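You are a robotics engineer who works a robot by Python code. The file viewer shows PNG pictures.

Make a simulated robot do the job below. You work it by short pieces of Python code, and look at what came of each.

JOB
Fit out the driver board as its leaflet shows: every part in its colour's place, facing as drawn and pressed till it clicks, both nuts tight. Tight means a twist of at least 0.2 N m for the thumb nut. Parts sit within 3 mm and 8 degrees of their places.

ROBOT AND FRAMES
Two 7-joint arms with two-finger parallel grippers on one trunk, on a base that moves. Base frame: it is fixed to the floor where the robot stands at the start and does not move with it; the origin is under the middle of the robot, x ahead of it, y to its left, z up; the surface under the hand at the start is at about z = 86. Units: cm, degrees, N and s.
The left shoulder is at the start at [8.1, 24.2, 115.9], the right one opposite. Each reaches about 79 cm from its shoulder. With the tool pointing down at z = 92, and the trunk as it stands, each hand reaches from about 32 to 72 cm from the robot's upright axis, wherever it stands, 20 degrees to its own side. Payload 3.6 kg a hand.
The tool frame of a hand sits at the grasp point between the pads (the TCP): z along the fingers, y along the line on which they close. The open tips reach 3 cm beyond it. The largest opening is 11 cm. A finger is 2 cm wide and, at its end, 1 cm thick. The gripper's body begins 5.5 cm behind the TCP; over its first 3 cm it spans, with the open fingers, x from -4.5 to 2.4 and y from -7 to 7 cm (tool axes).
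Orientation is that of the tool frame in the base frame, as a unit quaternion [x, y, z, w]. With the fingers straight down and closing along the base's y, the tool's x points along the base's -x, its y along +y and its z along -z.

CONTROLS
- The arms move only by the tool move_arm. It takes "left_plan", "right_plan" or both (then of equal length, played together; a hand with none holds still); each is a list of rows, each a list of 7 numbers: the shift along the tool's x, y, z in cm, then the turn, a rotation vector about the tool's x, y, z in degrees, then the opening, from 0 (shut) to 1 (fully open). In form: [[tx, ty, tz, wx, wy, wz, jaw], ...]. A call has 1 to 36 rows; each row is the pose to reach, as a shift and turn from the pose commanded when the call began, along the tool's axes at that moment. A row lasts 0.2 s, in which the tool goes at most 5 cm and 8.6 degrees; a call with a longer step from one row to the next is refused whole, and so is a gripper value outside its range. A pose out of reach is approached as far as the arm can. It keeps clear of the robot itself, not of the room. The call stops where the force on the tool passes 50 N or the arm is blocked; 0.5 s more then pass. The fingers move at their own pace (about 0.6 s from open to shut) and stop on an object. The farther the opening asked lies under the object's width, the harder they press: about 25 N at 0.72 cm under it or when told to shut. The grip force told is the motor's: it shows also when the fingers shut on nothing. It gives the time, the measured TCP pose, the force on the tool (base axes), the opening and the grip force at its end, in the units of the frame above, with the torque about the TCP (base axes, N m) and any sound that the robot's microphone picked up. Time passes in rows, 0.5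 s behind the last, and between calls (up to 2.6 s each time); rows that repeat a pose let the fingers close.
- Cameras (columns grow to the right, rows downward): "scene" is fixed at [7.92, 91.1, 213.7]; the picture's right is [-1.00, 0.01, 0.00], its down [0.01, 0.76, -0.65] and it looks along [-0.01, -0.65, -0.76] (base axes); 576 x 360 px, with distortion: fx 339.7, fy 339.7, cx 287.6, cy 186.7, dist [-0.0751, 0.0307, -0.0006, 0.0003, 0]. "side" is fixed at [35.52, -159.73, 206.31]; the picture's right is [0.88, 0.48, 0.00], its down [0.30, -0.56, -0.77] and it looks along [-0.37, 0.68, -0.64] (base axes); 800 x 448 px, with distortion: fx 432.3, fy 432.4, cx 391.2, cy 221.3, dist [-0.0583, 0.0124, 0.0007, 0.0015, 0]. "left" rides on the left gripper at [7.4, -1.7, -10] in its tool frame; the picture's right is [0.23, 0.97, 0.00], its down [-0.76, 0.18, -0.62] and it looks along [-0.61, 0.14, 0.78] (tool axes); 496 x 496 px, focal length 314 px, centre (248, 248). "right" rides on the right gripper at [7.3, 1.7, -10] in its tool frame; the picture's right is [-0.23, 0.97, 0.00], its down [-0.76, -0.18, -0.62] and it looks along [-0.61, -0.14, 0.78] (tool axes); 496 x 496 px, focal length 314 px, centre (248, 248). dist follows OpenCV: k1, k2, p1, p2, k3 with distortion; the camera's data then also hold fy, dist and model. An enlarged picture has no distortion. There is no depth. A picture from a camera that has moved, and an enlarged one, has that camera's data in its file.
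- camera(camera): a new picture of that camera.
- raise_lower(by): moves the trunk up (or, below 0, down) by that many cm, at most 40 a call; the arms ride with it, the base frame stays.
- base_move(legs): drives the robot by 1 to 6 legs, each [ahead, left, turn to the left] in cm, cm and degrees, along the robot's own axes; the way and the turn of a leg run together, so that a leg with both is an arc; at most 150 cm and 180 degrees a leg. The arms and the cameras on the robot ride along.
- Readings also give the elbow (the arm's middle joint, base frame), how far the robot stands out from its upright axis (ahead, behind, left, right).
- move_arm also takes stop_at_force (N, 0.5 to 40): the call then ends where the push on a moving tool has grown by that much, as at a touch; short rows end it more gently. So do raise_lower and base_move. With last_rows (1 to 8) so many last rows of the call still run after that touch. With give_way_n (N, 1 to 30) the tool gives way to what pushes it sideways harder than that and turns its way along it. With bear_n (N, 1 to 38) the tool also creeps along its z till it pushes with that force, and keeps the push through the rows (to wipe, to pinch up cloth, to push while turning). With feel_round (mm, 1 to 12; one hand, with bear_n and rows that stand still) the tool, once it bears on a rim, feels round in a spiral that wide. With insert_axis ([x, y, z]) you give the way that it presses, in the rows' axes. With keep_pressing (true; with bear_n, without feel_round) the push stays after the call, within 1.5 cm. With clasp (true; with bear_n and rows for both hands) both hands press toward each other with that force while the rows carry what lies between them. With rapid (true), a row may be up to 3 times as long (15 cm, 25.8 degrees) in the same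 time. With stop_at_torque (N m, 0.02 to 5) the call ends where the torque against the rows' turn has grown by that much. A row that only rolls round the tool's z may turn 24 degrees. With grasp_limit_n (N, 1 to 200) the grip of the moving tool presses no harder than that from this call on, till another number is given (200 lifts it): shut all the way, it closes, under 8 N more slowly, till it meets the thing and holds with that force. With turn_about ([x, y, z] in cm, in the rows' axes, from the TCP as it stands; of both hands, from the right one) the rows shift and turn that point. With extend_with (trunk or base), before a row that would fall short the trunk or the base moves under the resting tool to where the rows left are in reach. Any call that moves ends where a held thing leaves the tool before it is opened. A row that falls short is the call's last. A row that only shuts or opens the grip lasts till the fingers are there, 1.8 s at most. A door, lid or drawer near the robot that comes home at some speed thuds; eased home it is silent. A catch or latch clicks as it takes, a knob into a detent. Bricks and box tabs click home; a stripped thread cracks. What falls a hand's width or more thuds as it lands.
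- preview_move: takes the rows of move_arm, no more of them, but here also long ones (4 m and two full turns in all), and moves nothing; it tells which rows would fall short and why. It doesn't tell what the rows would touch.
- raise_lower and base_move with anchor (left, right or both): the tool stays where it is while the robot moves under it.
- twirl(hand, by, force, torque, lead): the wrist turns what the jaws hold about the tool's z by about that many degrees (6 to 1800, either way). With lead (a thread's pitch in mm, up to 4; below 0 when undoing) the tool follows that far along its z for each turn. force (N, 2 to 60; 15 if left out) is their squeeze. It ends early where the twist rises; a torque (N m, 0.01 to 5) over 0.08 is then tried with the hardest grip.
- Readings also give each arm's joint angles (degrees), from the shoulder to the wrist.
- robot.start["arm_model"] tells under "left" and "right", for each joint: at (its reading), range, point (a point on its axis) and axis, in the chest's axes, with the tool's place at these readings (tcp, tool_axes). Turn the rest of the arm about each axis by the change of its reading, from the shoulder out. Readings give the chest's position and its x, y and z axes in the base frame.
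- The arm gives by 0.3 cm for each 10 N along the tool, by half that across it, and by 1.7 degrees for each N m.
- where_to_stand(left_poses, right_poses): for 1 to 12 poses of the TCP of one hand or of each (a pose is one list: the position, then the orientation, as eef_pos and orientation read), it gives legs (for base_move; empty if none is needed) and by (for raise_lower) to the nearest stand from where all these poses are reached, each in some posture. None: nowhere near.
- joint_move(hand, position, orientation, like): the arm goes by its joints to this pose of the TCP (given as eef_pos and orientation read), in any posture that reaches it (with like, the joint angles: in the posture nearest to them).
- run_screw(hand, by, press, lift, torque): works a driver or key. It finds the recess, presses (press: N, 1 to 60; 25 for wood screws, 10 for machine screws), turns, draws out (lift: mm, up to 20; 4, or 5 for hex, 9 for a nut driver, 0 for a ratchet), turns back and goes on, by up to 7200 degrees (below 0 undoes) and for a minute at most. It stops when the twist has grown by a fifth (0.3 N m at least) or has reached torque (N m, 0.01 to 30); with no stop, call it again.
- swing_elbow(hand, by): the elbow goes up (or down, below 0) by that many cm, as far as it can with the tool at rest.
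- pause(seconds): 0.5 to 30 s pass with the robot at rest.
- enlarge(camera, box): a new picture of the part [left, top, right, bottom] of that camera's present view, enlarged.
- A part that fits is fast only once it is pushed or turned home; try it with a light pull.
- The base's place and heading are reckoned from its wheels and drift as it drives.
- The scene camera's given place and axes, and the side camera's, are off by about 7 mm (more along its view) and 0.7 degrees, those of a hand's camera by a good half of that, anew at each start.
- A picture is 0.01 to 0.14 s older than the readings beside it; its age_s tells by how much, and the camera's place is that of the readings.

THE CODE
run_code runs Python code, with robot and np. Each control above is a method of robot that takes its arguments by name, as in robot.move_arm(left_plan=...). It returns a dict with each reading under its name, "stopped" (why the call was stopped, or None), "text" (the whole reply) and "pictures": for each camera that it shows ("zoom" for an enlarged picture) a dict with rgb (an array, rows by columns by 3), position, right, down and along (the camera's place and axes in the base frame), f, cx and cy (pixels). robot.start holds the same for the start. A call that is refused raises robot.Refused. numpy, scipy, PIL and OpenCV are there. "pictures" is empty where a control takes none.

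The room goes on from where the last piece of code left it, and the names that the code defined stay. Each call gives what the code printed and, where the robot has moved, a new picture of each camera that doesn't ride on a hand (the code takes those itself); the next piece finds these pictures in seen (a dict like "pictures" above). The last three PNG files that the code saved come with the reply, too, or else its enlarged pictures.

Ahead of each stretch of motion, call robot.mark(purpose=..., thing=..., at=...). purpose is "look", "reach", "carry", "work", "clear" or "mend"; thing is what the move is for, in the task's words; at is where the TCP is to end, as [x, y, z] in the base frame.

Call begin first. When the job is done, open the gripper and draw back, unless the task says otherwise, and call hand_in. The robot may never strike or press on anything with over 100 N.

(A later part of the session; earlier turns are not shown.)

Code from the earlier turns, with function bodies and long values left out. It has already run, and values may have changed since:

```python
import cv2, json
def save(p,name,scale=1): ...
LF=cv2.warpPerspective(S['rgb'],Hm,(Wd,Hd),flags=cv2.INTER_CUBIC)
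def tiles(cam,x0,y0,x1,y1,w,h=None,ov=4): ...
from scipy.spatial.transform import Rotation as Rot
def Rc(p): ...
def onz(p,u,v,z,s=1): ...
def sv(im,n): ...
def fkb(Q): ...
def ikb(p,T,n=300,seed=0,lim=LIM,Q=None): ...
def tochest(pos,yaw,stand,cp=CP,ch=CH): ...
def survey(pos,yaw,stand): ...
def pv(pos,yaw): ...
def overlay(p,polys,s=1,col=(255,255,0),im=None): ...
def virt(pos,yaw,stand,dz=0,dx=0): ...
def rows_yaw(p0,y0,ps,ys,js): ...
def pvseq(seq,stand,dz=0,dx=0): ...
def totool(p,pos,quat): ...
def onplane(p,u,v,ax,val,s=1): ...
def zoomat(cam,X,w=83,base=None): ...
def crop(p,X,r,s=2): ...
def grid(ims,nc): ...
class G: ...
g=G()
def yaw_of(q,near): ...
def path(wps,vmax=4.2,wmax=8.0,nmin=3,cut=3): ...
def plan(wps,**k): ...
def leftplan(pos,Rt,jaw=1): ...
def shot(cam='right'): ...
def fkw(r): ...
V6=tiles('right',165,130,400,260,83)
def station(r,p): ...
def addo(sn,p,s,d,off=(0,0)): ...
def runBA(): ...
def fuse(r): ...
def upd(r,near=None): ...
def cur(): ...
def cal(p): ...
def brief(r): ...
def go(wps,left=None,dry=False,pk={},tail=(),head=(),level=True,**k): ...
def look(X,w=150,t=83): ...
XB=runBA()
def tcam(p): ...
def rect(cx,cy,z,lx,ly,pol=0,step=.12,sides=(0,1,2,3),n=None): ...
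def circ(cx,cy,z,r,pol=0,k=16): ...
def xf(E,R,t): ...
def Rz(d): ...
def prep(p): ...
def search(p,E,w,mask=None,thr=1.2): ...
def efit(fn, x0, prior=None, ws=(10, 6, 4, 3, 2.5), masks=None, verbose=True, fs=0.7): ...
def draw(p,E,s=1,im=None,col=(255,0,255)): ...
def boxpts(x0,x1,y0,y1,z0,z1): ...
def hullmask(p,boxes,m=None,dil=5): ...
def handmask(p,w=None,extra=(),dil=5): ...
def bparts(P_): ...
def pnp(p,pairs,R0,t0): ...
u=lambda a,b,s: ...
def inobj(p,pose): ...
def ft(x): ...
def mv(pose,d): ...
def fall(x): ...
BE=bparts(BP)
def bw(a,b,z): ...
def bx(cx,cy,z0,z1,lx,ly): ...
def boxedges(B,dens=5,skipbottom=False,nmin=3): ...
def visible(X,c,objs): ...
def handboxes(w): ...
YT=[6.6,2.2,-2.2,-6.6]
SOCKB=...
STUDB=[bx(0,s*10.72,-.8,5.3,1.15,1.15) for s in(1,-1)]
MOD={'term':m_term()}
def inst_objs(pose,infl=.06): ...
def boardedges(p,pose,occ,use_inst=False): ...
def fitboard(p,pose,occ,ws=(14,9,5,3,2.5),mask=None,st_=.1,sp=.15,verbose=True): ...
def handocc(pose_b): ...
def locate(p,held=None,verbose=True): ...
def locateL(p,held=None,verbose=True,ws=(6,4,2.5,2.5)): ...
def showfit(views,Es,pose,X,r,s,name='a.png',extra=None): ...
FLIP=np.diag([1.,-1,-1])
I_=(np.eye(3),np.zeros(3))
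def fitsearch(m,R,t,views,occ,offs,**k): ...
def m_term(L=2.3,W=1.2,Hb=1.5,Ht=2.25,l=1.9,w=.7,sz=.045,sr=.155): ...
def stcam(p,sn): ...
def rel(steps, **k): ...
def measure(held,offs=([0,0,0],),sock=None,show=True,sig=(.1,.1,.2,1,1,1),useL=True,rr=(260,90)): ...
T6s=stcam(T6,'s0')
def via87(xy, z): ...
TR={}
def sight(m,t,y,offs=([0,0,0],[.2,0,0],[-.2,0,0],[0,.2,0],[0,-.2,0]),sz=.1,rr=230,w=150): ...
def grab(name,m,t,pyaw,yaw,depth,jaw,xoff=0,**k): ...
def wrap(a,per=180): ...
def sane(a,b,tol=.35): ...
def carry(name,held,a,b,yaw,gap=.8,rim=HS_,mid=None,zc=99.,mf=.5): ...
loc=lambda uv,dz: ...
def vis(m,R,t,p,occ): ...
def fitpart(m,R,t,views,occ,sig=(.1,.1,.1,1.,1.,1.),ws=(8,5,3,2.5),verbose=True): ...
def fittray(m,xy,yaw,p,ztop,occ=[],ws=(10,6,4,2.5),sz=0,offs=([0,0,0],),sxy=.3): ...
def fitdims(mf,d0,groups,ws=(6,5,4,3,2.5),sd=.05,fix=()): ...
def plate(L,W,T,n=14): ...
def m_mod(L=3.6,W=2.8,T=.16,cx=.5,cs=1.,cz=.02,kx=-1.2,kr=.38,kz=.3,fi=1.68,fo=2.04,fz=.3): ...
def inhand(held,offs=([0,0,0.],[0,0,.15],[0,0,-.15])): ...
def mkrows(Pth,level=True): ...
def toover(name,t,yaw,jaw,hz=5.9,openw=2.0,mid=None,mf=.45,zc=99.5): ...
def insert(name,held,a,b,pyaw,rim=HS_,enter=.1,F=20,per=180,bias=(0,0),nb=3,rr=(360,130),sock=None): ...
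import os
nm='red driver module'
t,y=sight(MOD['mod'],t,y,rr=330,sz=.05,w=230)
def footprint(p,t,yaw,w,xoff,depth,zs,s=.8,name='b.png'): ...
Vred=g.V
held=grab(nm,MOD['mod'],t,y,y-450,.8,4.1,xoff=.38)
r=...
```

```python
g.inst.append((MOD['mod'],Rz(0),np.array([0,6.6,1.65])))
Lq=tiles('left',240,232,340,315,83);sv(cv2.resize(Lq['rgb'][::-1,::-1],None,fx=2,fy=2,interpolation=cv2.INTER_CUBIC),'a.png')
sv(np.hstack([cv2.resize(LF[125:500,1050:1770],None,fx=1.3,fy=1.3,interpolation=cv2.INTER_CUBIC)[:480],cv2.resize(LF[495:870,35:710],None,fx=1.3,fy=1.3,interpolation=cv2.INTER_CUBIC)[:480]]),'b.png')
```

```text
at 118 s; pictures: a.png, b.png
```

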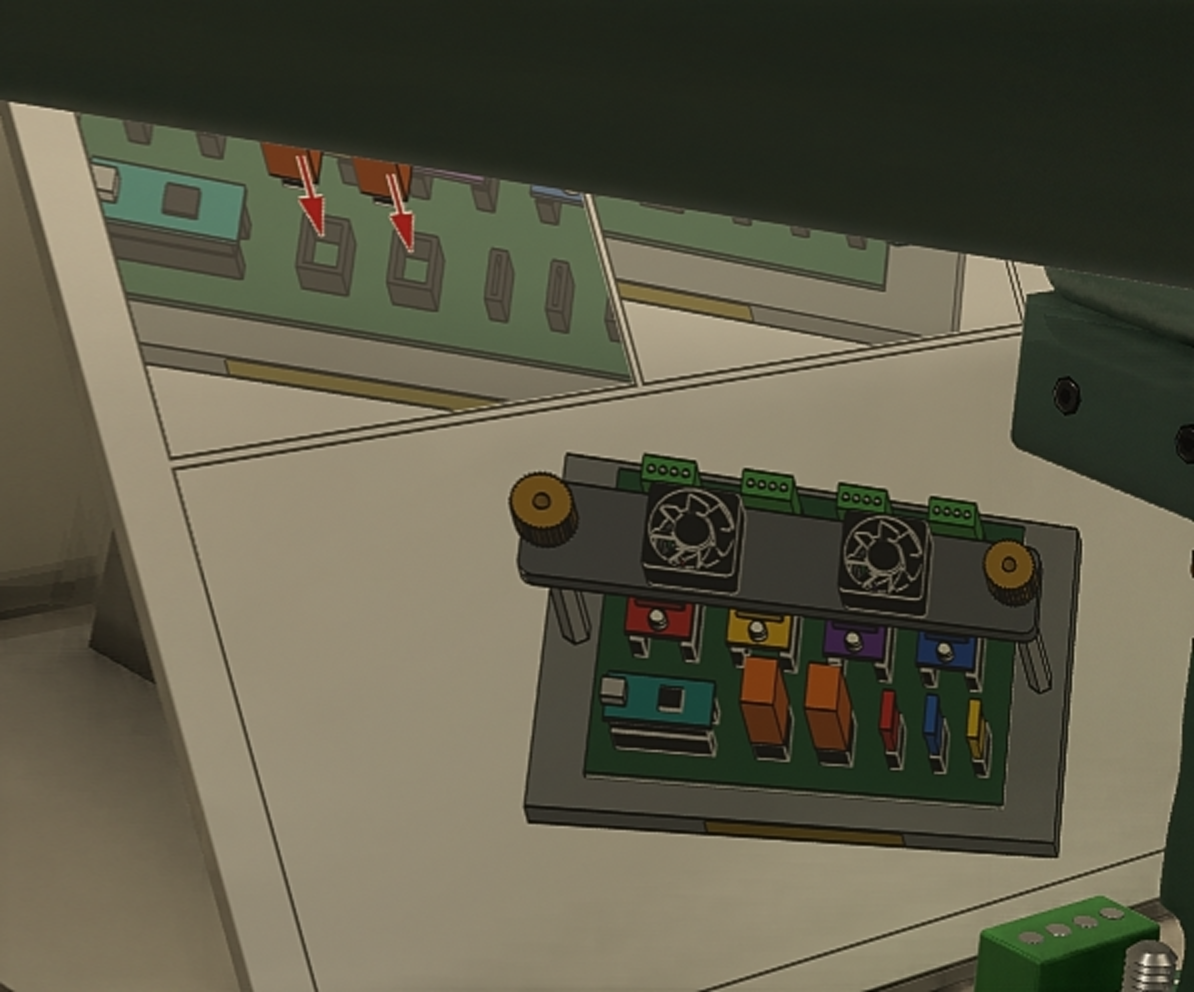

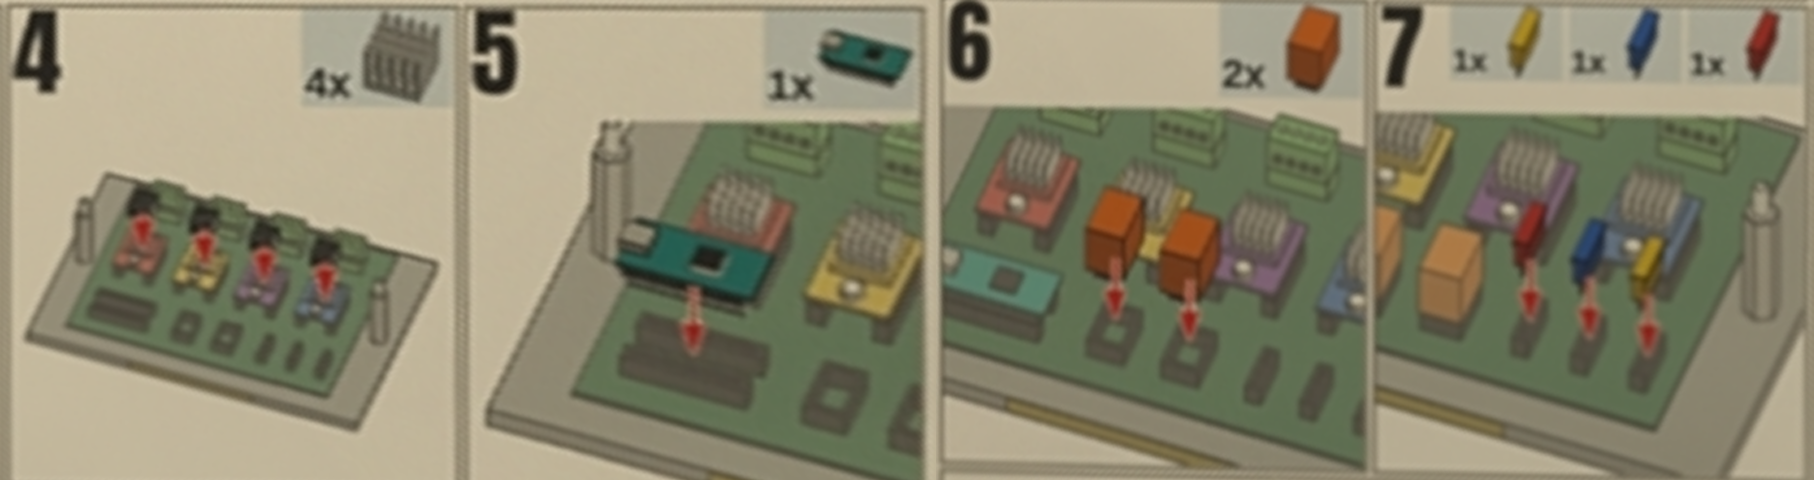

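```python
def m_hs(L=1.6,W=1.6,H=1.5,ft=.13,hb=.25):
    ys=np.linspace(-(W-ft)/2,(W-ft)/2,5);fins=[bx(0,y,-H,0,L,ft) for y in ys];base=bx(0,0,-H,-H+hb,L,W)
    E=[rect(0,y,0,L,ft,0,n=(2,6)) for y in ys];Eo=boxedges(bx(0,0,-H,0,L,W),0,nmin=7);Eo=Eo[Eo[:,2]<-.01]
    return dict(boxes=fins+[base],E=np.vstack(E+[Eo]),h=H)
MOD['hs']=m_hs();O5=([0,0,0],[.15,0,0],[-.15,0,0],[0,.15,0],[0,-.15,0])
hc=np.mean([XB[k] for k in('hmm','hmp','hpp','hpm')],0)
TR['H1']=fittray(MOD['hs'],hc[:2],-8.3,T6s,87.77,ws=(4,3,2.5))[:2]
def from_px(p,pts,z,s=1):
    c=[onz(p,*a,z,s) for a in pts];d=c[1]-c[0];return np.mean(c,0),np.degrees(np.arctan2(d[1],d[0]))
c,y=from_px(Vred,[(93,175),(233,194),(233,330),(101,314)],87.8,.7);print(c,y)
tH2,yH2,_=fittray(MOD['hs'],c[:2],y,Vred,87.8,ws=(6,4,2.5));TR['H2']=(tH2-g.off,yH2)
cs=[crop(T6s,X,70) for X in([58.2,-25.9,87.5],[61.2,-34.7,87.5])]
sv(grid([cv2.resize(c['rgb'],None,fx=4,fy=4,interpolation=cv2.INTER_CUBIC) for c in cs],2),'a.png')
dh,ps=fitdims(m_hs,np.array([1.6,1.6,1.5,.13,.25]),[(Rz(TR['H1'][1]),TR['H1'][0],[T6s,stcam(V6,'s1')],[]),(Rz(yH2),tH2,[Vred],[])],fix=(4,),ws=(5,4,3,2.5));print(dh,[p[1] for p in ps],TR['H1'],TR['H2'])
ims=[]
for (p,E),rr in zip(g.fd,(70,160,170)):
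    c=crop(p,E[:,:3].mean(0),rr);c.pop('_g',None);ims.append(draw(c,E,450/(2*rr)))
sv(grid(ims,3),'b.png')
```

```text
part fit inliers 0.95 (114, 0.25734444238103205)
[55.603 -8.79  87.8  ] -148.50273779367708
 part fit inliers 0.57 (115, 0.7180384854670745)
edges [115, 114, 115] med px 0.10
[1.6   1.6   1.472 0.116 0.25 ] [array([ 43.486, -15.69 ,  87.783]), array([55.614, -8.77 , 87.737])] (array([ 43.498, -15.69 ,  87.77 ]), np.float64(-8.230316219271495)) (array([55.765, -8.641, 87.76 ]), np.float64(-148.3386912447489))
at 118 s; pictures: a.png, b.png
```

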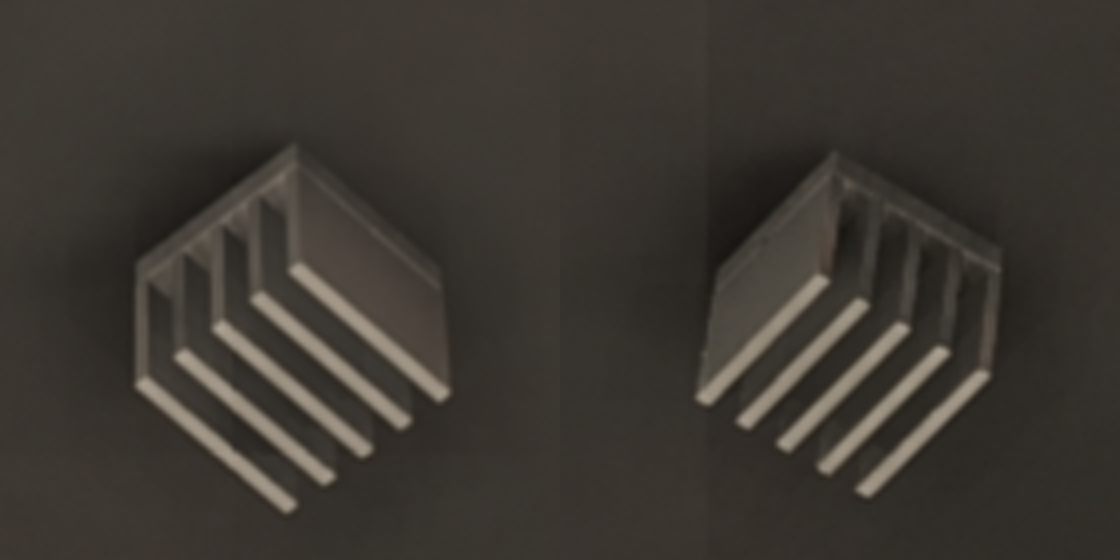

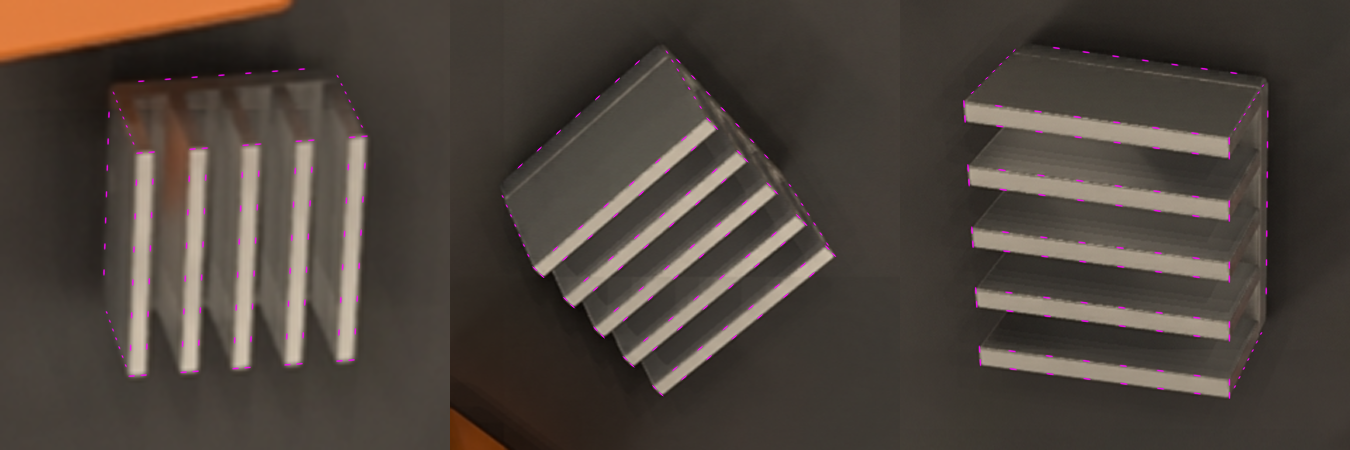

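```python
MOD['hs']=m_hs(1.6,1.6,1.48,.116,.25)
for k,c_,pts in (('H3',cs[0],[(296,263),(452,393),(288,514),(135,383)]),('H4',cs[1],[(820-560,273),(696-560,399),(866-560,498),(992-560,374)])):
    c,y=from_px(c_,pts,87.77,4);TR[k]=fittray(MOD['hs'],c[:2],y,T6s,87.77,ws=(3,2.5))[:2];print(k,TR[k])
def boardedges(p,pose,occ):
    Ea=np.vstack(list(BE.values()));E=xf(Ea,*pose);base=[(pose[0],pose[1],SOCKB,-.03),(pose[0],pose[1],STUDB,.05)]
    out=[Ea[visible(E[:,:3],p['position'],occ+inst_objs(pose)+base)]];io=inst_objs(pose,.03)
    for i,(m,R,t) in enumerate(g.inst):
        ok=vis(m,pose[0]@R,pose[0]@t+pose[1],p,occ+io[:i]+io[i+1:]+base);out.append(xf(m['E'][ok],R,t)[::2])
    return np.vstack(out)
g.inst=[(MOD['term'] if i<4 else MOD['mod'],R,np.r_[t[:2],2.45 if i<4 else 1.65]) for i,(m,R,t) in enumerate(g.inst)]
t,y=TR['H2'];t=t+g.off
r=toover((nm,'first heat sink'),t,y,2.7,openw=4.3);nm='first heat sink'
t,y=sight(MOD['hs'],t,y,rr=220,sz=.05,offs=O5)
```

```text
part fit inliers 1.00 (115, 0.18797831483107524)
H3 (array([ 58.928, -26.004,  87.77 ]), np.float64(30.696544778345096))
 part fit inliers 0.97 (113, 0.19133353008336504)
H4 (array([ 61.973, -34.903,  87.77 ]), np.float64(-51.89419422660515))
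t 122.2 pos [55.49 -8.99 93.1 ] yaw -148.41 tilt [-0.15  0.19] F [-1.0, 1.0, 0.2] M [-0.01, -0.01, 0.02] w 2.71 grip 0.0 j [89, 90, -86, 119, -124, 101, -22] elb z 115.6 stop None []
 part fit inliers 0.93 (112, 0.1765879901818811)
seen at [55.544 -8.813 87.766] yaw -148.82 diff [-0.07  -0.022 -0.034]
at 122 s; pictures: scene, side, b.png
```

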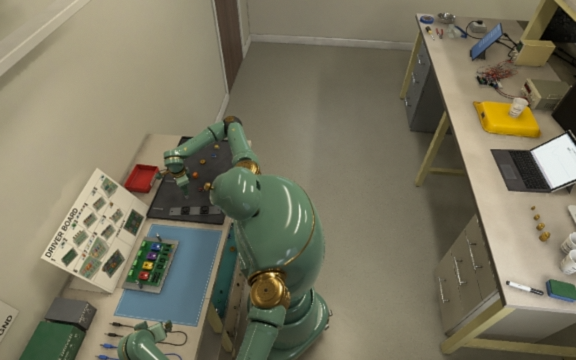

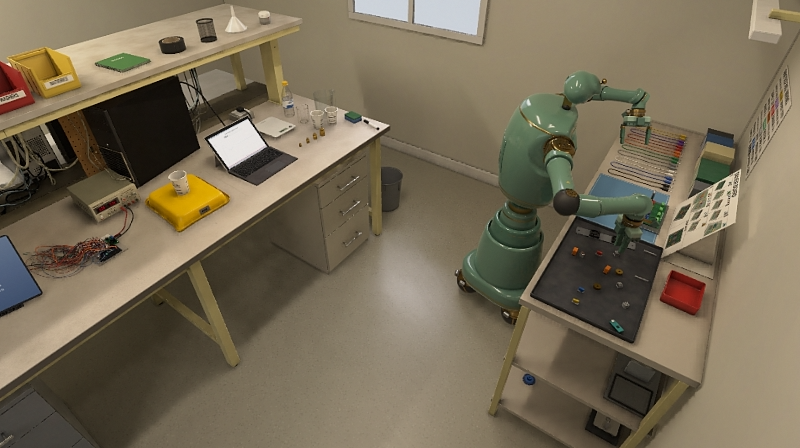

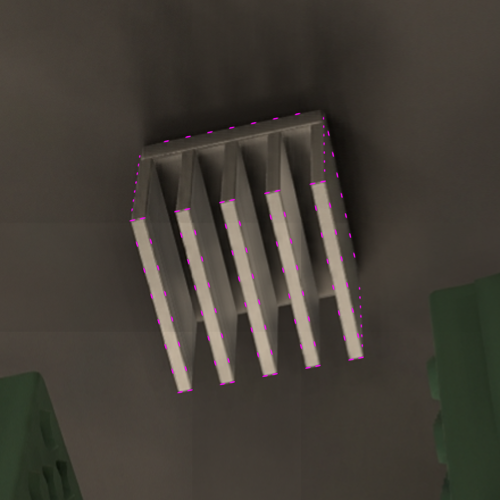

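```python
held=grab(nm,MOD['hs'],t,y,y,.88,2.4);inhand(held)
RIMH=1.95
r=carry(nm,held,.5,-6.6,g.byaw-180,zc=100.5,gap=.6,rim=RIMH)
def frame_at(b): return xf(rect(.5,0,.3,1.7,1.7,0),np.eye(3),np.array([0,b,1.65]))
for i,b in enumerate(YT): BE.pop('H%d'%i,None)
def measure(held,offs=([0,0,0],),sock=None,show=True,sig=(.1,.1,.2,1,1,1),useL=True,rr=(260,90)):
    V=cal(tiles('right',110,0,400,270,83));v=locate(V,held);views=[v]
    if useL: views.append(locateL(tiles('left',120,150,300,275,83),held))
    m=held[0];pp=fitsearch(m,g.Tb[0]@held[1],g.Tb[1]+g.Tb[0]@held[2],views,[handocc(I_)]+inst_objs(I_,0)+[(np.eye(3),np.zeros(3),STUDB+SOCKB,0)],np.array(offs,float),sig=sig)
    g.pp=pp;g.views=views;g.bot=pp[1]-pp[0][:,2]*m['h'];g.eul=Rot.from_matrix(pp[0]).as_euler('xyz',degrees=True)
    held[1]=g.Tb[0].T@pp[0];held[2]=g.Tb[0].T@(pp[1]-g.Tb[1])
    print('top',pp[1],'bottom',g.bot,'rot',g.eul,'in hand',held[2],'TCP',g.Tb[1])
    if show: showfit(views,g.Es,pp,pp[1]-[0,0,m['h']*.6],rr,600,extra=(BE[sock] if isinstance(sock,str) else sock))
if r: measure(held,[[0,0,z] for z in(0,-.15,-.3,.15)],frame_at(-6.6),rr=(280,100))
os.remove('b.png')
```

```text
t 124.1 pos [55.68 -8.7  89.95] yaw -148.94 tilt [-0.24  0.21] F [0.4, -0.4, 0.5] M [0.03, 0.01, -0.03] w 1.46 grip 25.0 j [86, 89, -89, 118, -124, 94, -18] elb z 115.06 stop None []
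 part fit inliers 0.77 (65, 0.1334582693028278)
in hand [-0.053 -0.015  2.077] [  0.56   -0.329 179.82 ]
t 126.9 pos [63.64 19.53 93.9 ] yaw -187.76 tilt [-0.03  0.15] F [0.8, -0.1, -0.2] M [0.01, -0.04, 0.0] w 1.46 grip 25.0 j [89, 38, -81, 99, -136, 115, 41] elb z 111.31 stop None []
 board fit (271, 0.49403387506002217) shift [ 0.029 -0.141  0.002] rot [ 0.033 -0.23   0.008]
 board fit (1012, 0.5505329471265155) shift [-0.016 -0.077 -0.049] rot [-0.058 -0.072 -0.038]
 part fit inliers 0.79 (96, 0.32204430266656614)
top [ 0.42  -6.498  4.144] bottom [ 0.418 -6.522  2.664] rot [   0.92    -0.084 -179.603] in hand [-0.025 -0.009  2.028] TCP [ 0.455 -6.51   6.172]
at 127 s; pictures: scene, side, a.png
```

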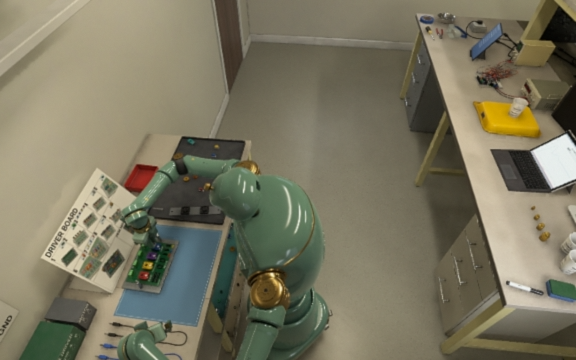

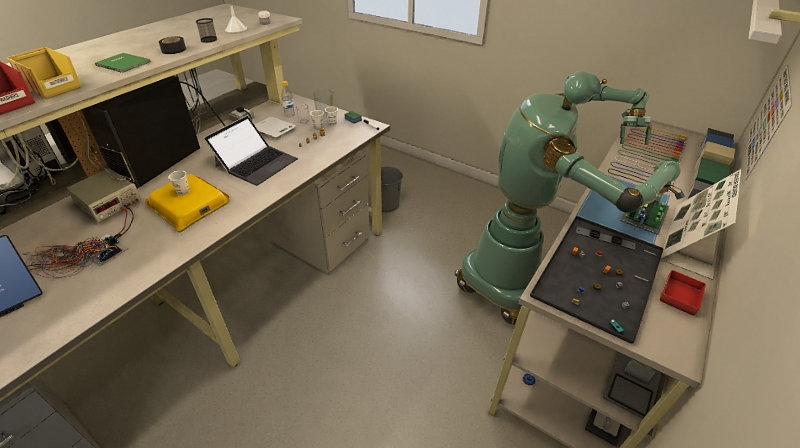

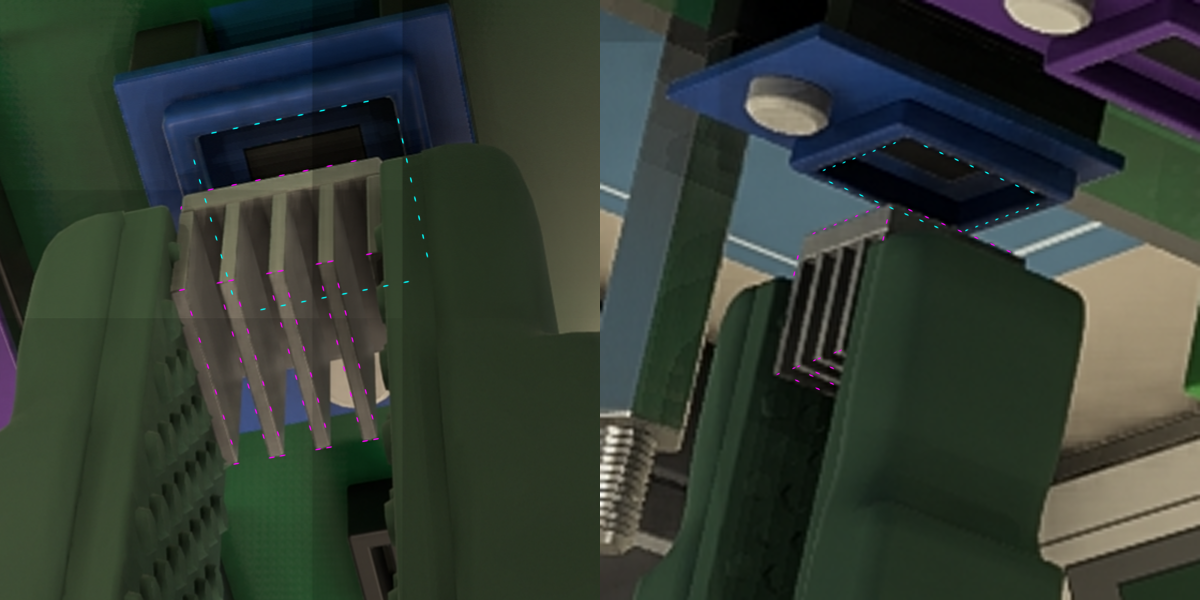

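```python
def refine_inst(views):
    n=len(g.inst);io=inst_objs(I_,.03);base=[(np.eye(3),np.zeros(3),SOCKB,-.03),(np.eye(3),np.zeros(3),STUDB,.05),handocc(I_)]+([(g.pp[0],g.pp[1],held[0]['boxes'],.1)] if held else [])
    Ea=np.vstack(list(BE.values()));Es=[]
    for p in views:
        Es.append([Ea[visible(Ea[:,:3],p['position'],base+inst_objs(I_))]]+[xf(m['E'][vis(m,R,t,p,base+io[:i]+io[i+1:])],R,t) for i,(m,R,t) in enumerate(g.inst)])
    def fn(x):
        out=[]
        for j,(p,E) in enumerate(zip(views,Es)):
            A=np.vstack([E[0]]+[e+np.r_[0,0,x[i],np.zeros(7)] for i,e in enumerate(E[1:])]);d=x[n+6*j:n+6*j+6]
            out.append((p,xf(A,Rot.from_rotvec(d[3:]).as_matrix(),d[:3])))
        return out
    x=efit(fn,np.zeros(n+6*len(views)),prior=lambda x:np.r_[x[:n]/.1,x[n:]/np.tile([.2,.2,.2,.004,.004,.004],len(views))],ws=(4,3,2.5))
    print('heights',np.array([t[2] for m,R,t in g.inst])+x[:n]);return x[:n]
dz=refine_inst(g.views)
zt_=2.45+np.median(dz[:4]);zm_=1.65+np.median(dz[4:8])
g.inst=[(m,R,np.r_[t[:2],zt_ if i<4 else zm_]) for i,(m,R,t) in enumerate(g.inst)];RIMH=zm_+.3
measure(held,[[0,0,0]],frame_at(-6.6),rr=(280,100),show=False)
r=insert(nm,held,.5,-6.6,0,rim=RIMH,sock=frame_at(-6.6),rr=(280,100))
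```

```text
edges [554, 1467] med px 0.50
heights [2.467 2.466 2.455 2.453 1.592 1.569 1.572 1.61 ]
 board fit (323, 0.542751227940112) shift [ 0.029 -0.141 -0.005] rot [-0.017 -0.17  -0.024]
 board fit (1004, 0.4887156281654052) shift [-0.008  0.008  0.007] rot [0.032 0.036 0.018]
 part fit inliers 0.79 (92, 0.27207727585111696)
top [ 0.416 -6.501  4.142] bottom [ 0.416 -6.525  2.662] rot [   0.93    -0.018 -179.522] in hand [-0.027 -0.01   2.033] TCP [ 0.451 -6.515  6.175]
correction [ 0.084 -0.084] turn -0.48 gap 0.78
t 128.2 pos [63.65 19.5  93.05] yaw -188.35 tilt [-0.09  0.18] F [0.6, -1.3, -0.4] M [0.02, -0.01, -0.03] w 1.46 grip 24.7 j [88, 38, -81, 99, -136, 114, 42] elb z 110.94 stop None []
  moved [ 0.01 -0.02 -0.84]
 board fit (276, 0.5058936756437742) shift [-0.006 -0.038 -0.038] rot [-0.031 -0.166 -0.128]
 board fit (981, 0.4773451536632362) shift [ 0.003  0.007 -0.002] rot [-0.013 -0.    -0.021]
 part fit inliers 0.78 (85, 0.30518312578867657)
top [ 0.487 -6.628  3.353] bottom [ 0.483 -6.648  1.874] rot [  0.743  -0.176 179.904] in hand [-0.019 -0.007  2.012] TCP [ 0.516 -6.641  5.366]
t 129.0 pos [63.7  19.5  92.84] yaw -188.21 tilt [0.18 0.3 ] F [0.7, -2.0, 20.2] M [-0.03, 0.05, 0.01] w 1.46 grip 24.2 j [88, 38, -81, 98, -137, 114, 42] elb z 110.76 stop None ['heard: snap']
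  moved [ 0.05  0.   -0.21]
 board fit (267, 0.4589537243204618) shift [ 0.032 -0.058 -0.001] rot [-0.071 -0.081 -0.007]
 board fit (980, 0.49052411439120924) shift [ 0.1    0.018 -0.052] rot [0.023 0.084 0.015]
 part fit inliers 0.79 (70, 0.23222754144076646)
top [ 0.497 -6.603  3.099] bottom [ 0.525 -6.611  1.62 ] rot [  0.296   1.084 179.927] in hand [-0.015 -0.006  2.016] TCP [ 0.51  -6.623  5.116]
at 129 s; pictures: scene, side, a.png
```

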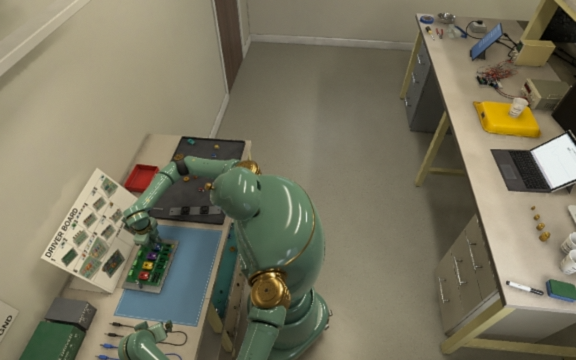

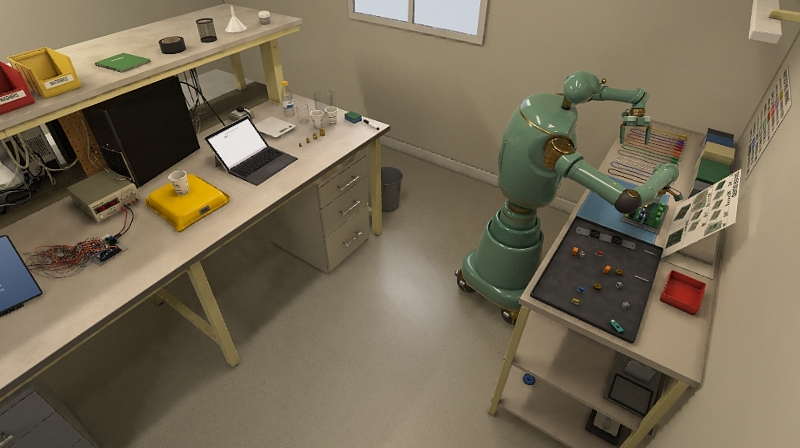

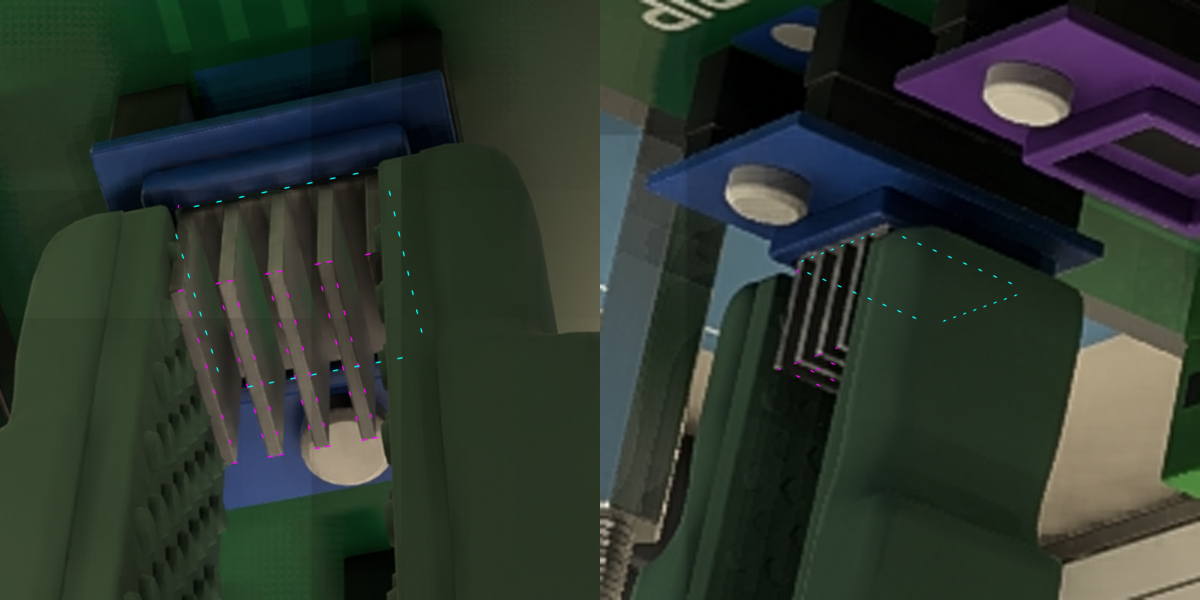

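```python
def frame_at(b): return xf(rect(.5,0,.3,1.7,1.7,0),np.eye(3),np.array([0,b,1.6]))
RIMH=1.9
def do_hs(key,name,b,dyaw,prev,openw,mid=None):
    global held,nm,r
    t,y=TR[key];t=t+g.off;yaw=y+dyaw
    r=toover((prev,name),t,yaw,2.7,openw=openw,mid=mid,hz=6.2,zc=100);nm=name
    if not r: return
    t,y=sight(MOD['hs'],t,y,rr=220,sz=.05,offs=O5)
    if g.fitinfo[1]>.5 or np.linalg.norm(t-TR[key][0]-g.off)>.4: print('CHECK');return
    held=grab(nm,MOD['hs'],t,y,y+dyaw,.85,2.4);inhand(held)
    r=carry(nm,held,.5,b,g.byaw-180,zc=100.5,gap=.6,rim=RIMH,mid=mid)
    if not r: return
    measure(held,[[0,0,z] for z in(0,-.15,-.3,.15)],frame_at(b),rr=(280,100))
    if not sane(.5,b,.45): print('CHECK');return
    r=insert(nm,held,.5,b,0,rim=RIMH,sock=frame_at(b),rr=(280,100))
    if r and 'snap' in r['text']: g.inst.append((MOD['hs'],Rz(0),np.array([.5,b,3.1])));os.remove('b.png')
g.inst.append((MOD['hs'],Rz(0),np.array([.5,-6.6,3.1])))
do_hs('H1','second heat sink',-2.2,-180,nm,2.3,mid=(54,-4,100))
```

```text
t 134.0 pos [ 43.36 -15.99  93.  ] yaw -188.24 tilt [-0.12  0.19] F [0.1, 0.0, -1.1] M [0.02, 0.0, -0.02] w 2.69 grip 0.0 j [89, 118, -92, 133, -122, 94, 7] elb z 117.8 stop None []
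 part fit inliers 0.82 (115, 0.3306565746997861)
seen at [ 43.294 -15.837  87.759] yaw -8.56 diff [-0.053  0.002 -0.051]
t 135.8 pos [ 43.36 -15.75  89.77] yaw -188.29 tilt [-0.13  0.17] F [0.0, -0.6, -0.3] M [0.0, 0.02, -0.01] w 1.5 grip 25.3 j [90, 117, -98, 133, -124, 88, 11] elb z 117.44 stop None []
 part fit inliers 0.92 (66, 0.12121942679415001)
in hand [-0.03  -0.006  2.021] [-0.163  0.386 -0.005]
t 139.4 pos [64.38 23.84 93.84] yaw -188.26 tilt [-0.17  0.14] F [0.0, -0.2, 0.3] M [-0.02, 0.01, 0.02] w 1.5 grip 25.0 j [90, 30, -80, 92, -137, 116, 42] elb z 110.86 stop None []
 board fit (602, 0.5091299140680978) shift [-0.036 -0.04  -0.138] rot [-0.06  -0.022 -0.088]
 board fit (949, 0.4830795180242718) shift [-0.102 -0.012  0.052] rot [ 0.023 -0.04   0.021]
 part fit inliers 0.84 (94, 0.24911472655134106)
top [ 0.643 -2.222  4.278] bottom [ 0.645 -2.237  2.798] rot [-0.563 -0.052  0.059] in hand [-0.003 -0.004  1.966] TCP [ 0.654 -2.232  6.244]
correction [-0.144  0.032] turn -0.06 gap 0.90
t 140.7 pos [64.35 23.89 92.84] yaw -188.17 tilt [-0.14  0.12] F [-0.9, -0.6, 0.5] M [0.01, 0.03, -0.02] w 1.5 grip 24.9 j [89, 30, -80, 92, -138, 115, 43] elb z 110.52 stop None []
  moved [-0.04  0.04 -1.  ]
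 board fit (518, 0.579414313849608) shift [ 0.055 -0.039 -0.107] rot [-0.135 -0.046 -0.027]
 board fit (929, 0.4794700944351527) shift [-0.     0.008  0.002] rot [ 0.01   0.005 -0.005]
 part fit inliers 0.67 (74, 0.3375741431084269)
top [ 0.552 -2.204  3.293] bottom [ 0.577 -2.221  1.814] rot [-0.646 -0.977 -0.038] in hand [0.03  0.003 1.923] TCP [ 0.53  -2.209  5.216]
t 141.5 pos [64.24 23.92 92.82] yaw -188.34 tilt [0.1  0.22] F [1.4, -2.6, 18.6] M [-0.09, 0.03, 0.01] w 1.5 grip 24.8 j [88, 30, -80, 92, -138, 115, 43] elb z 110.52 stop None ['heard: snap']
  moved [-0.12  0.01 -0.02]
 board fit (515, 0.5430381250690727) shift [-0.05  -0.     0.033] rot [-0.033  0.01  -0.14 ]
 board fit (928, 0.4769084993152523) shift [ 0.092  0.04  -0.045] rot [-0.022  0.059  0.008]
 part fit inliers 0.84 (71, 0.2720278155213268)
top [ 0.523 -2.206  3.1  ] bottom [ 0.553 -2.22   1.621] rot [-0.54  -1.156  0.038] in hand [ 0.006 -0.003  1.957] TCP [ 0.514 -2.218  5.058]
at 142 s; pictures: scene, side, a.png
```

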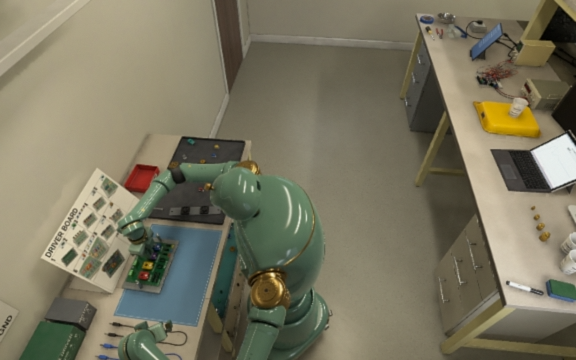

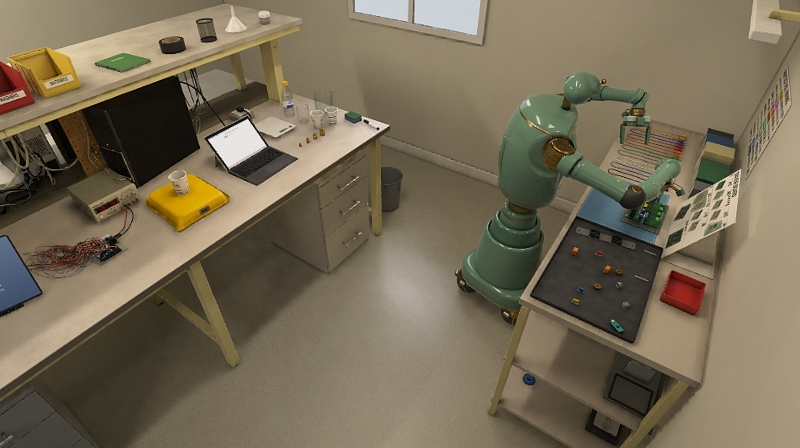

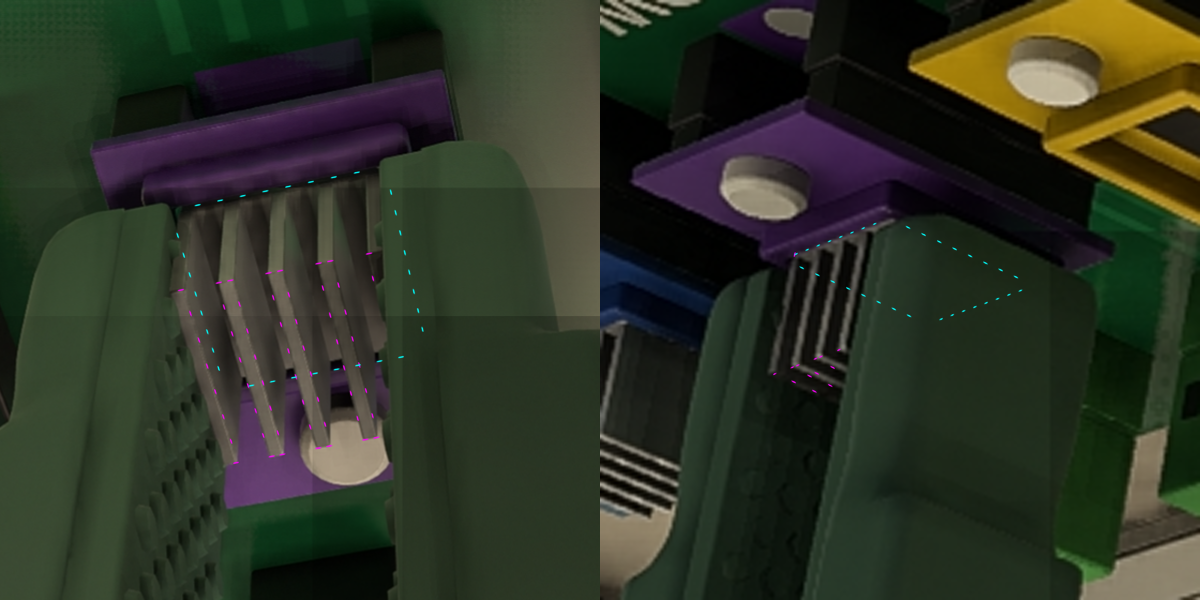

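```python
def do_hs(key,name,b,dyaw,prev,openw,mid=None):
    global held,nm,r
    t,y=TR[key];t=t+g.off;yaw=y+dyaw
    r=toover((prev,name),t,yaw,2.7,openw=openw,mid=mid,hz=6.2,zc=100);nm=name
    if not r: return
    t,y=sight(MOD['hs'],t,y,rr=220,sz=.1,offs=O5)
    if g.fitinfo[1]>.5 or np.linalg.norm(t-TR[key][0]-g.off)>.45: print('CHECK');return
    held=grab(nm,MOD['hs'],t,y,y+dyaw,.8,2.4);inhand(held)
    r=carry(nm,held,.5,b,g.byaw-180,zc=100.5,gap=.55,rim=RIMH,mid=mid)
    if not r: return
    measure(held,[[0,0,z] for z in(0,-.15,-.3,.15)],frame_at(b),rr=(280,100))
    if not sane(.5,b,.45): print('CHECK');return
    r=insert(nm,held,.5,b,0,rim=RIMH,sock=frame_at(b),rr=(280,100))
    if r and 'snap' in r['text']: g.inst.append((MOD['hs'],Rz(0),np.array([.5,b,3.1])));os.remove('b.png')
do_hs('H3','third heat sink',2.2,-180,nm,2.3)
```

```text
t 147.1 pos [ 58.68 -26.31  92.87] yaw -149.47 tilt [-0.19  0.12] F [-0.8, 0.4, -1.0] M [0.02, 0.04, -0.03] w 2.65 grip 0.1 j [88, 94, -86, 88, -119, 99, -56] elb z 115.64 stop None []
 part fit inliers 0.90 (114, 0.2529692544415282)
seen at [ 58.691 -26.189  87.727] yaw 30.87 diff [-0.087 -0.035 -0.083]
t 148.8 pos [ 58.91 -26.08  89.96] yaw -148.87 tilt [0.06 0.18] F [0.5, 0.6, -0.2] M [0.01, 0.01, -0.04] w 1.48 grip 24.8 j [85, 93, -88, 87, -116, 92, -53] elb z 115.3 stop None []
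 part fit inliers 0.72 (54, 0.14255337069313004)
in hand [0.016 0.004 2.   ] [-1.14   0.001 -0.435]
t 152.9 pos [64.8  28.33 93.91] yaw -187.94 tilt [ 0.07 -0.11] F [-0.6, 0.9, -0.4] M [0.02, -0.01, 0.01] w 1.48 grip 25.0 j [90, 22, -80, 85, -139, 117, 42] elb z 111.0 stop None []
 board fit (538, 0.525486337055348) shift [ 0.051 -0.058  0.049] rot [-0.02  -0.11  -0.059]
 board fit (901, 0.4827223945267547) shift [-0.087 -0.061  0.035] rot [ 0.028 -0.027 -0.011]
 part fit inliers 0.64 (81, 0.4029384037584524)
top [0.36  2.251 4.264] bottom [0.347 2.142 2.788] rot [-4.215  0.509 -0.094] in hand [-0.003  0.025  1.867] TCP [0.365 2.279 6.131]
CHECK
at 153 s; pictures: scene, side, b.png, a.png
```

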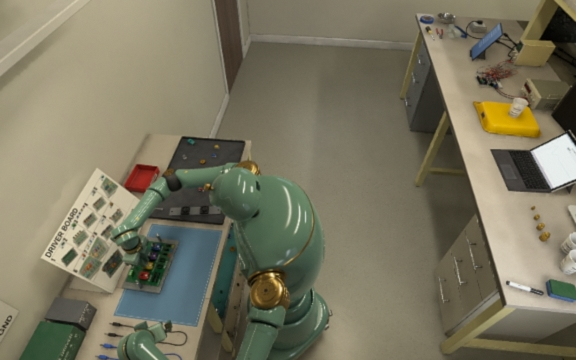

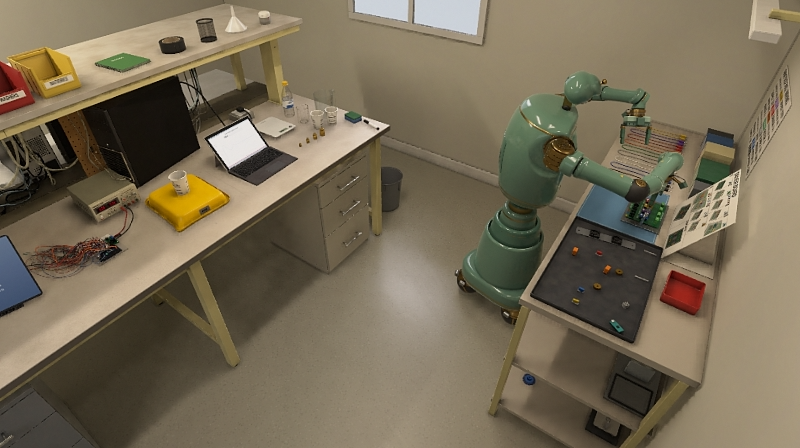

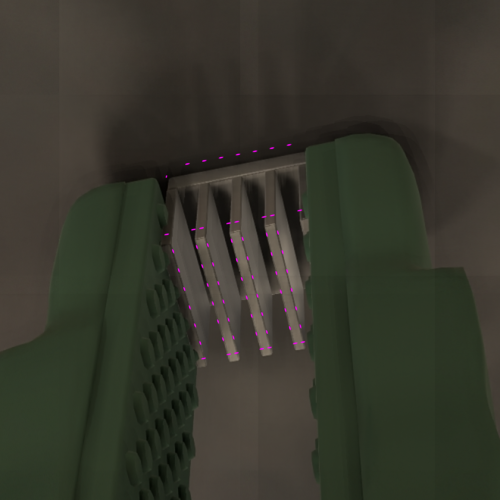

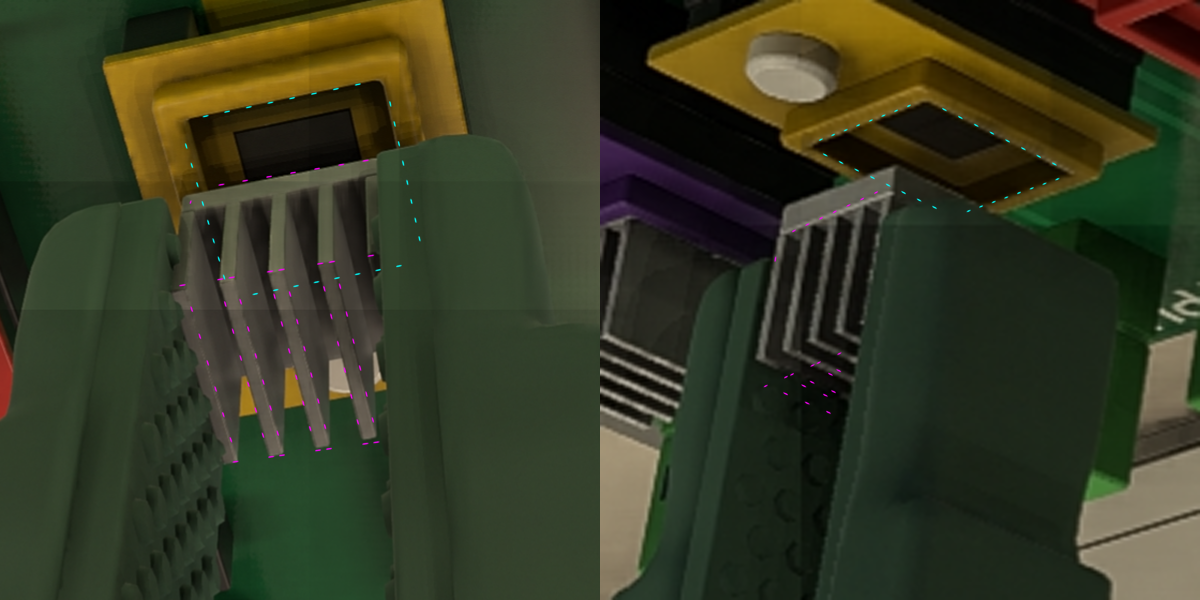

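```python
def grid_offs(xs=(-.2,-.1,0,.1,.2),zs=(-.15,0,.15)):
    return [g.Tb[0]@np.array([x,0,z]) for x in xs for z in zs]
held[1]=FLIP.copy();held[2]=np.array([-.1,0,2.2])
measure(held,grid_offs(),frame_at(2.2),rr=(280,100),sig=(.1,.1,.1,.5,.5,1))
```

```text
board fit (538, 0.526517213330999) shift [ 0.051 -0.058  0.049] rot [-0.018 -0.109 -0.059]
 board fit (894, 0.4736969048401682) shift [-0.  0.  0.] rot [ 0.    -0.    -0.001]
 part fit inliers 0.85 (99, 0.2937157699566123)
top [0.26  2.276 4.095] bottom [0.256 2.265 2.616] rot [-0.412  0.143 -0.281] in hand [-0.104 -0.     2.036] TCP [0.365 2.279 6.132]
at 153 s; pictures: a.png
```

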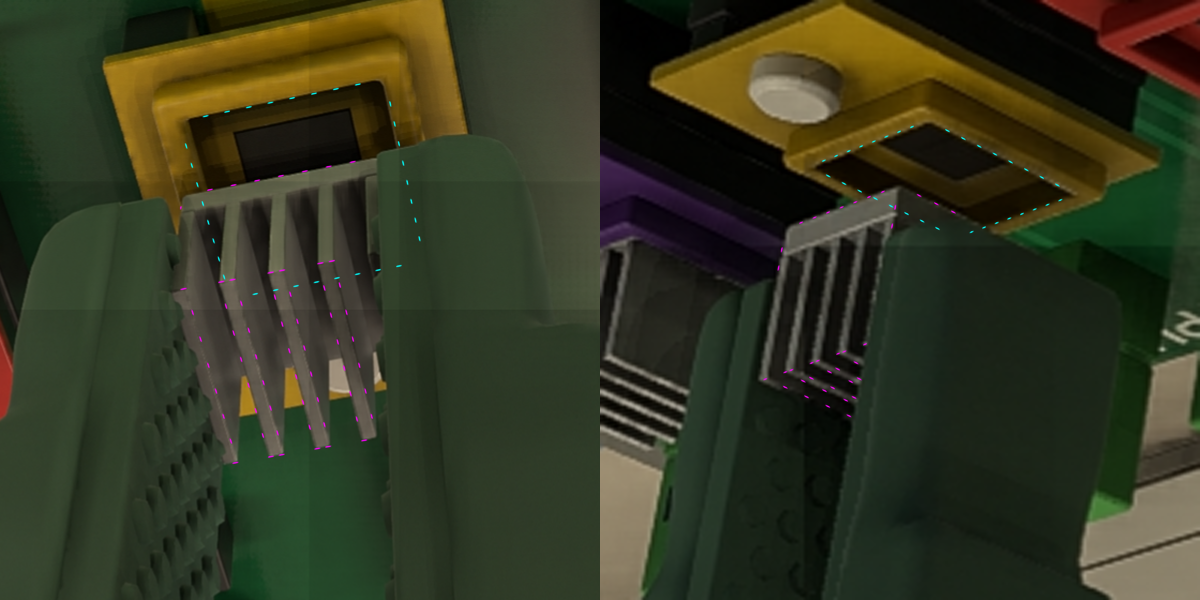

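```python
r=insert(nm,held,.5,2.2,0,rim=RIMH,sock=frame_at(2.2),rr=(280,100))
if r and 'snap' in r['text']:
    g.inst.append((MOD['hs'],Rz(0),np.array([.5,2.2,3.1])))
    t,y=TR['H4'];t=t+g.off
    r=toover((nm,'fourth heat sink'),t,y-180,2.7,openw=2.3,hz=6.2,zc=100);nm='fourth heat sink'
    if r:
        t,y=sight(MOD['hs'],t,y,rr=220,sz=.1,offs=O5)
        Vw=cal(tiles('right',0,0,496,290,124));save(Vw,'c.png',.55)
```

```text
correction [ 0.243 -0.068] turn 0.28 gap 0.72
t 154.1 pos [65.02 28.28 93.04] yaw -187.90 tilt [-0.03 -0.12] F [-0.2, -0.8, 0.5] M [0.01, 0.06, 0.02] w 1.48 grip 25.2 j [89, 22, -80, 84, -139, 116, 42] elb z 110.22 stop None []
  moved [ 0.22 -0.02 -0.87]
 board fit (490, 0.5453049538322687) shift [ 0.011 -0.052 -0.03 ] rot [ 0.004 -0.034 -0.049]
 board fit (885, 0.4969848014209047) shift [0.001 0.022 0.006] rot [0.013 0.006 0.02 ]
 part fit inliers 0.85 (91, 0.25790778239421375)
top [0.53  2.261 3.314] bottom [0.53  2.234 1.834] rot [-1.043  0.006  0.176] in hand [-0.091 -0.003  2.029] TCP [0.623 2.263 5.344]
NOT ENTERED
at 154 s; pictures: scene, side, a.png
```

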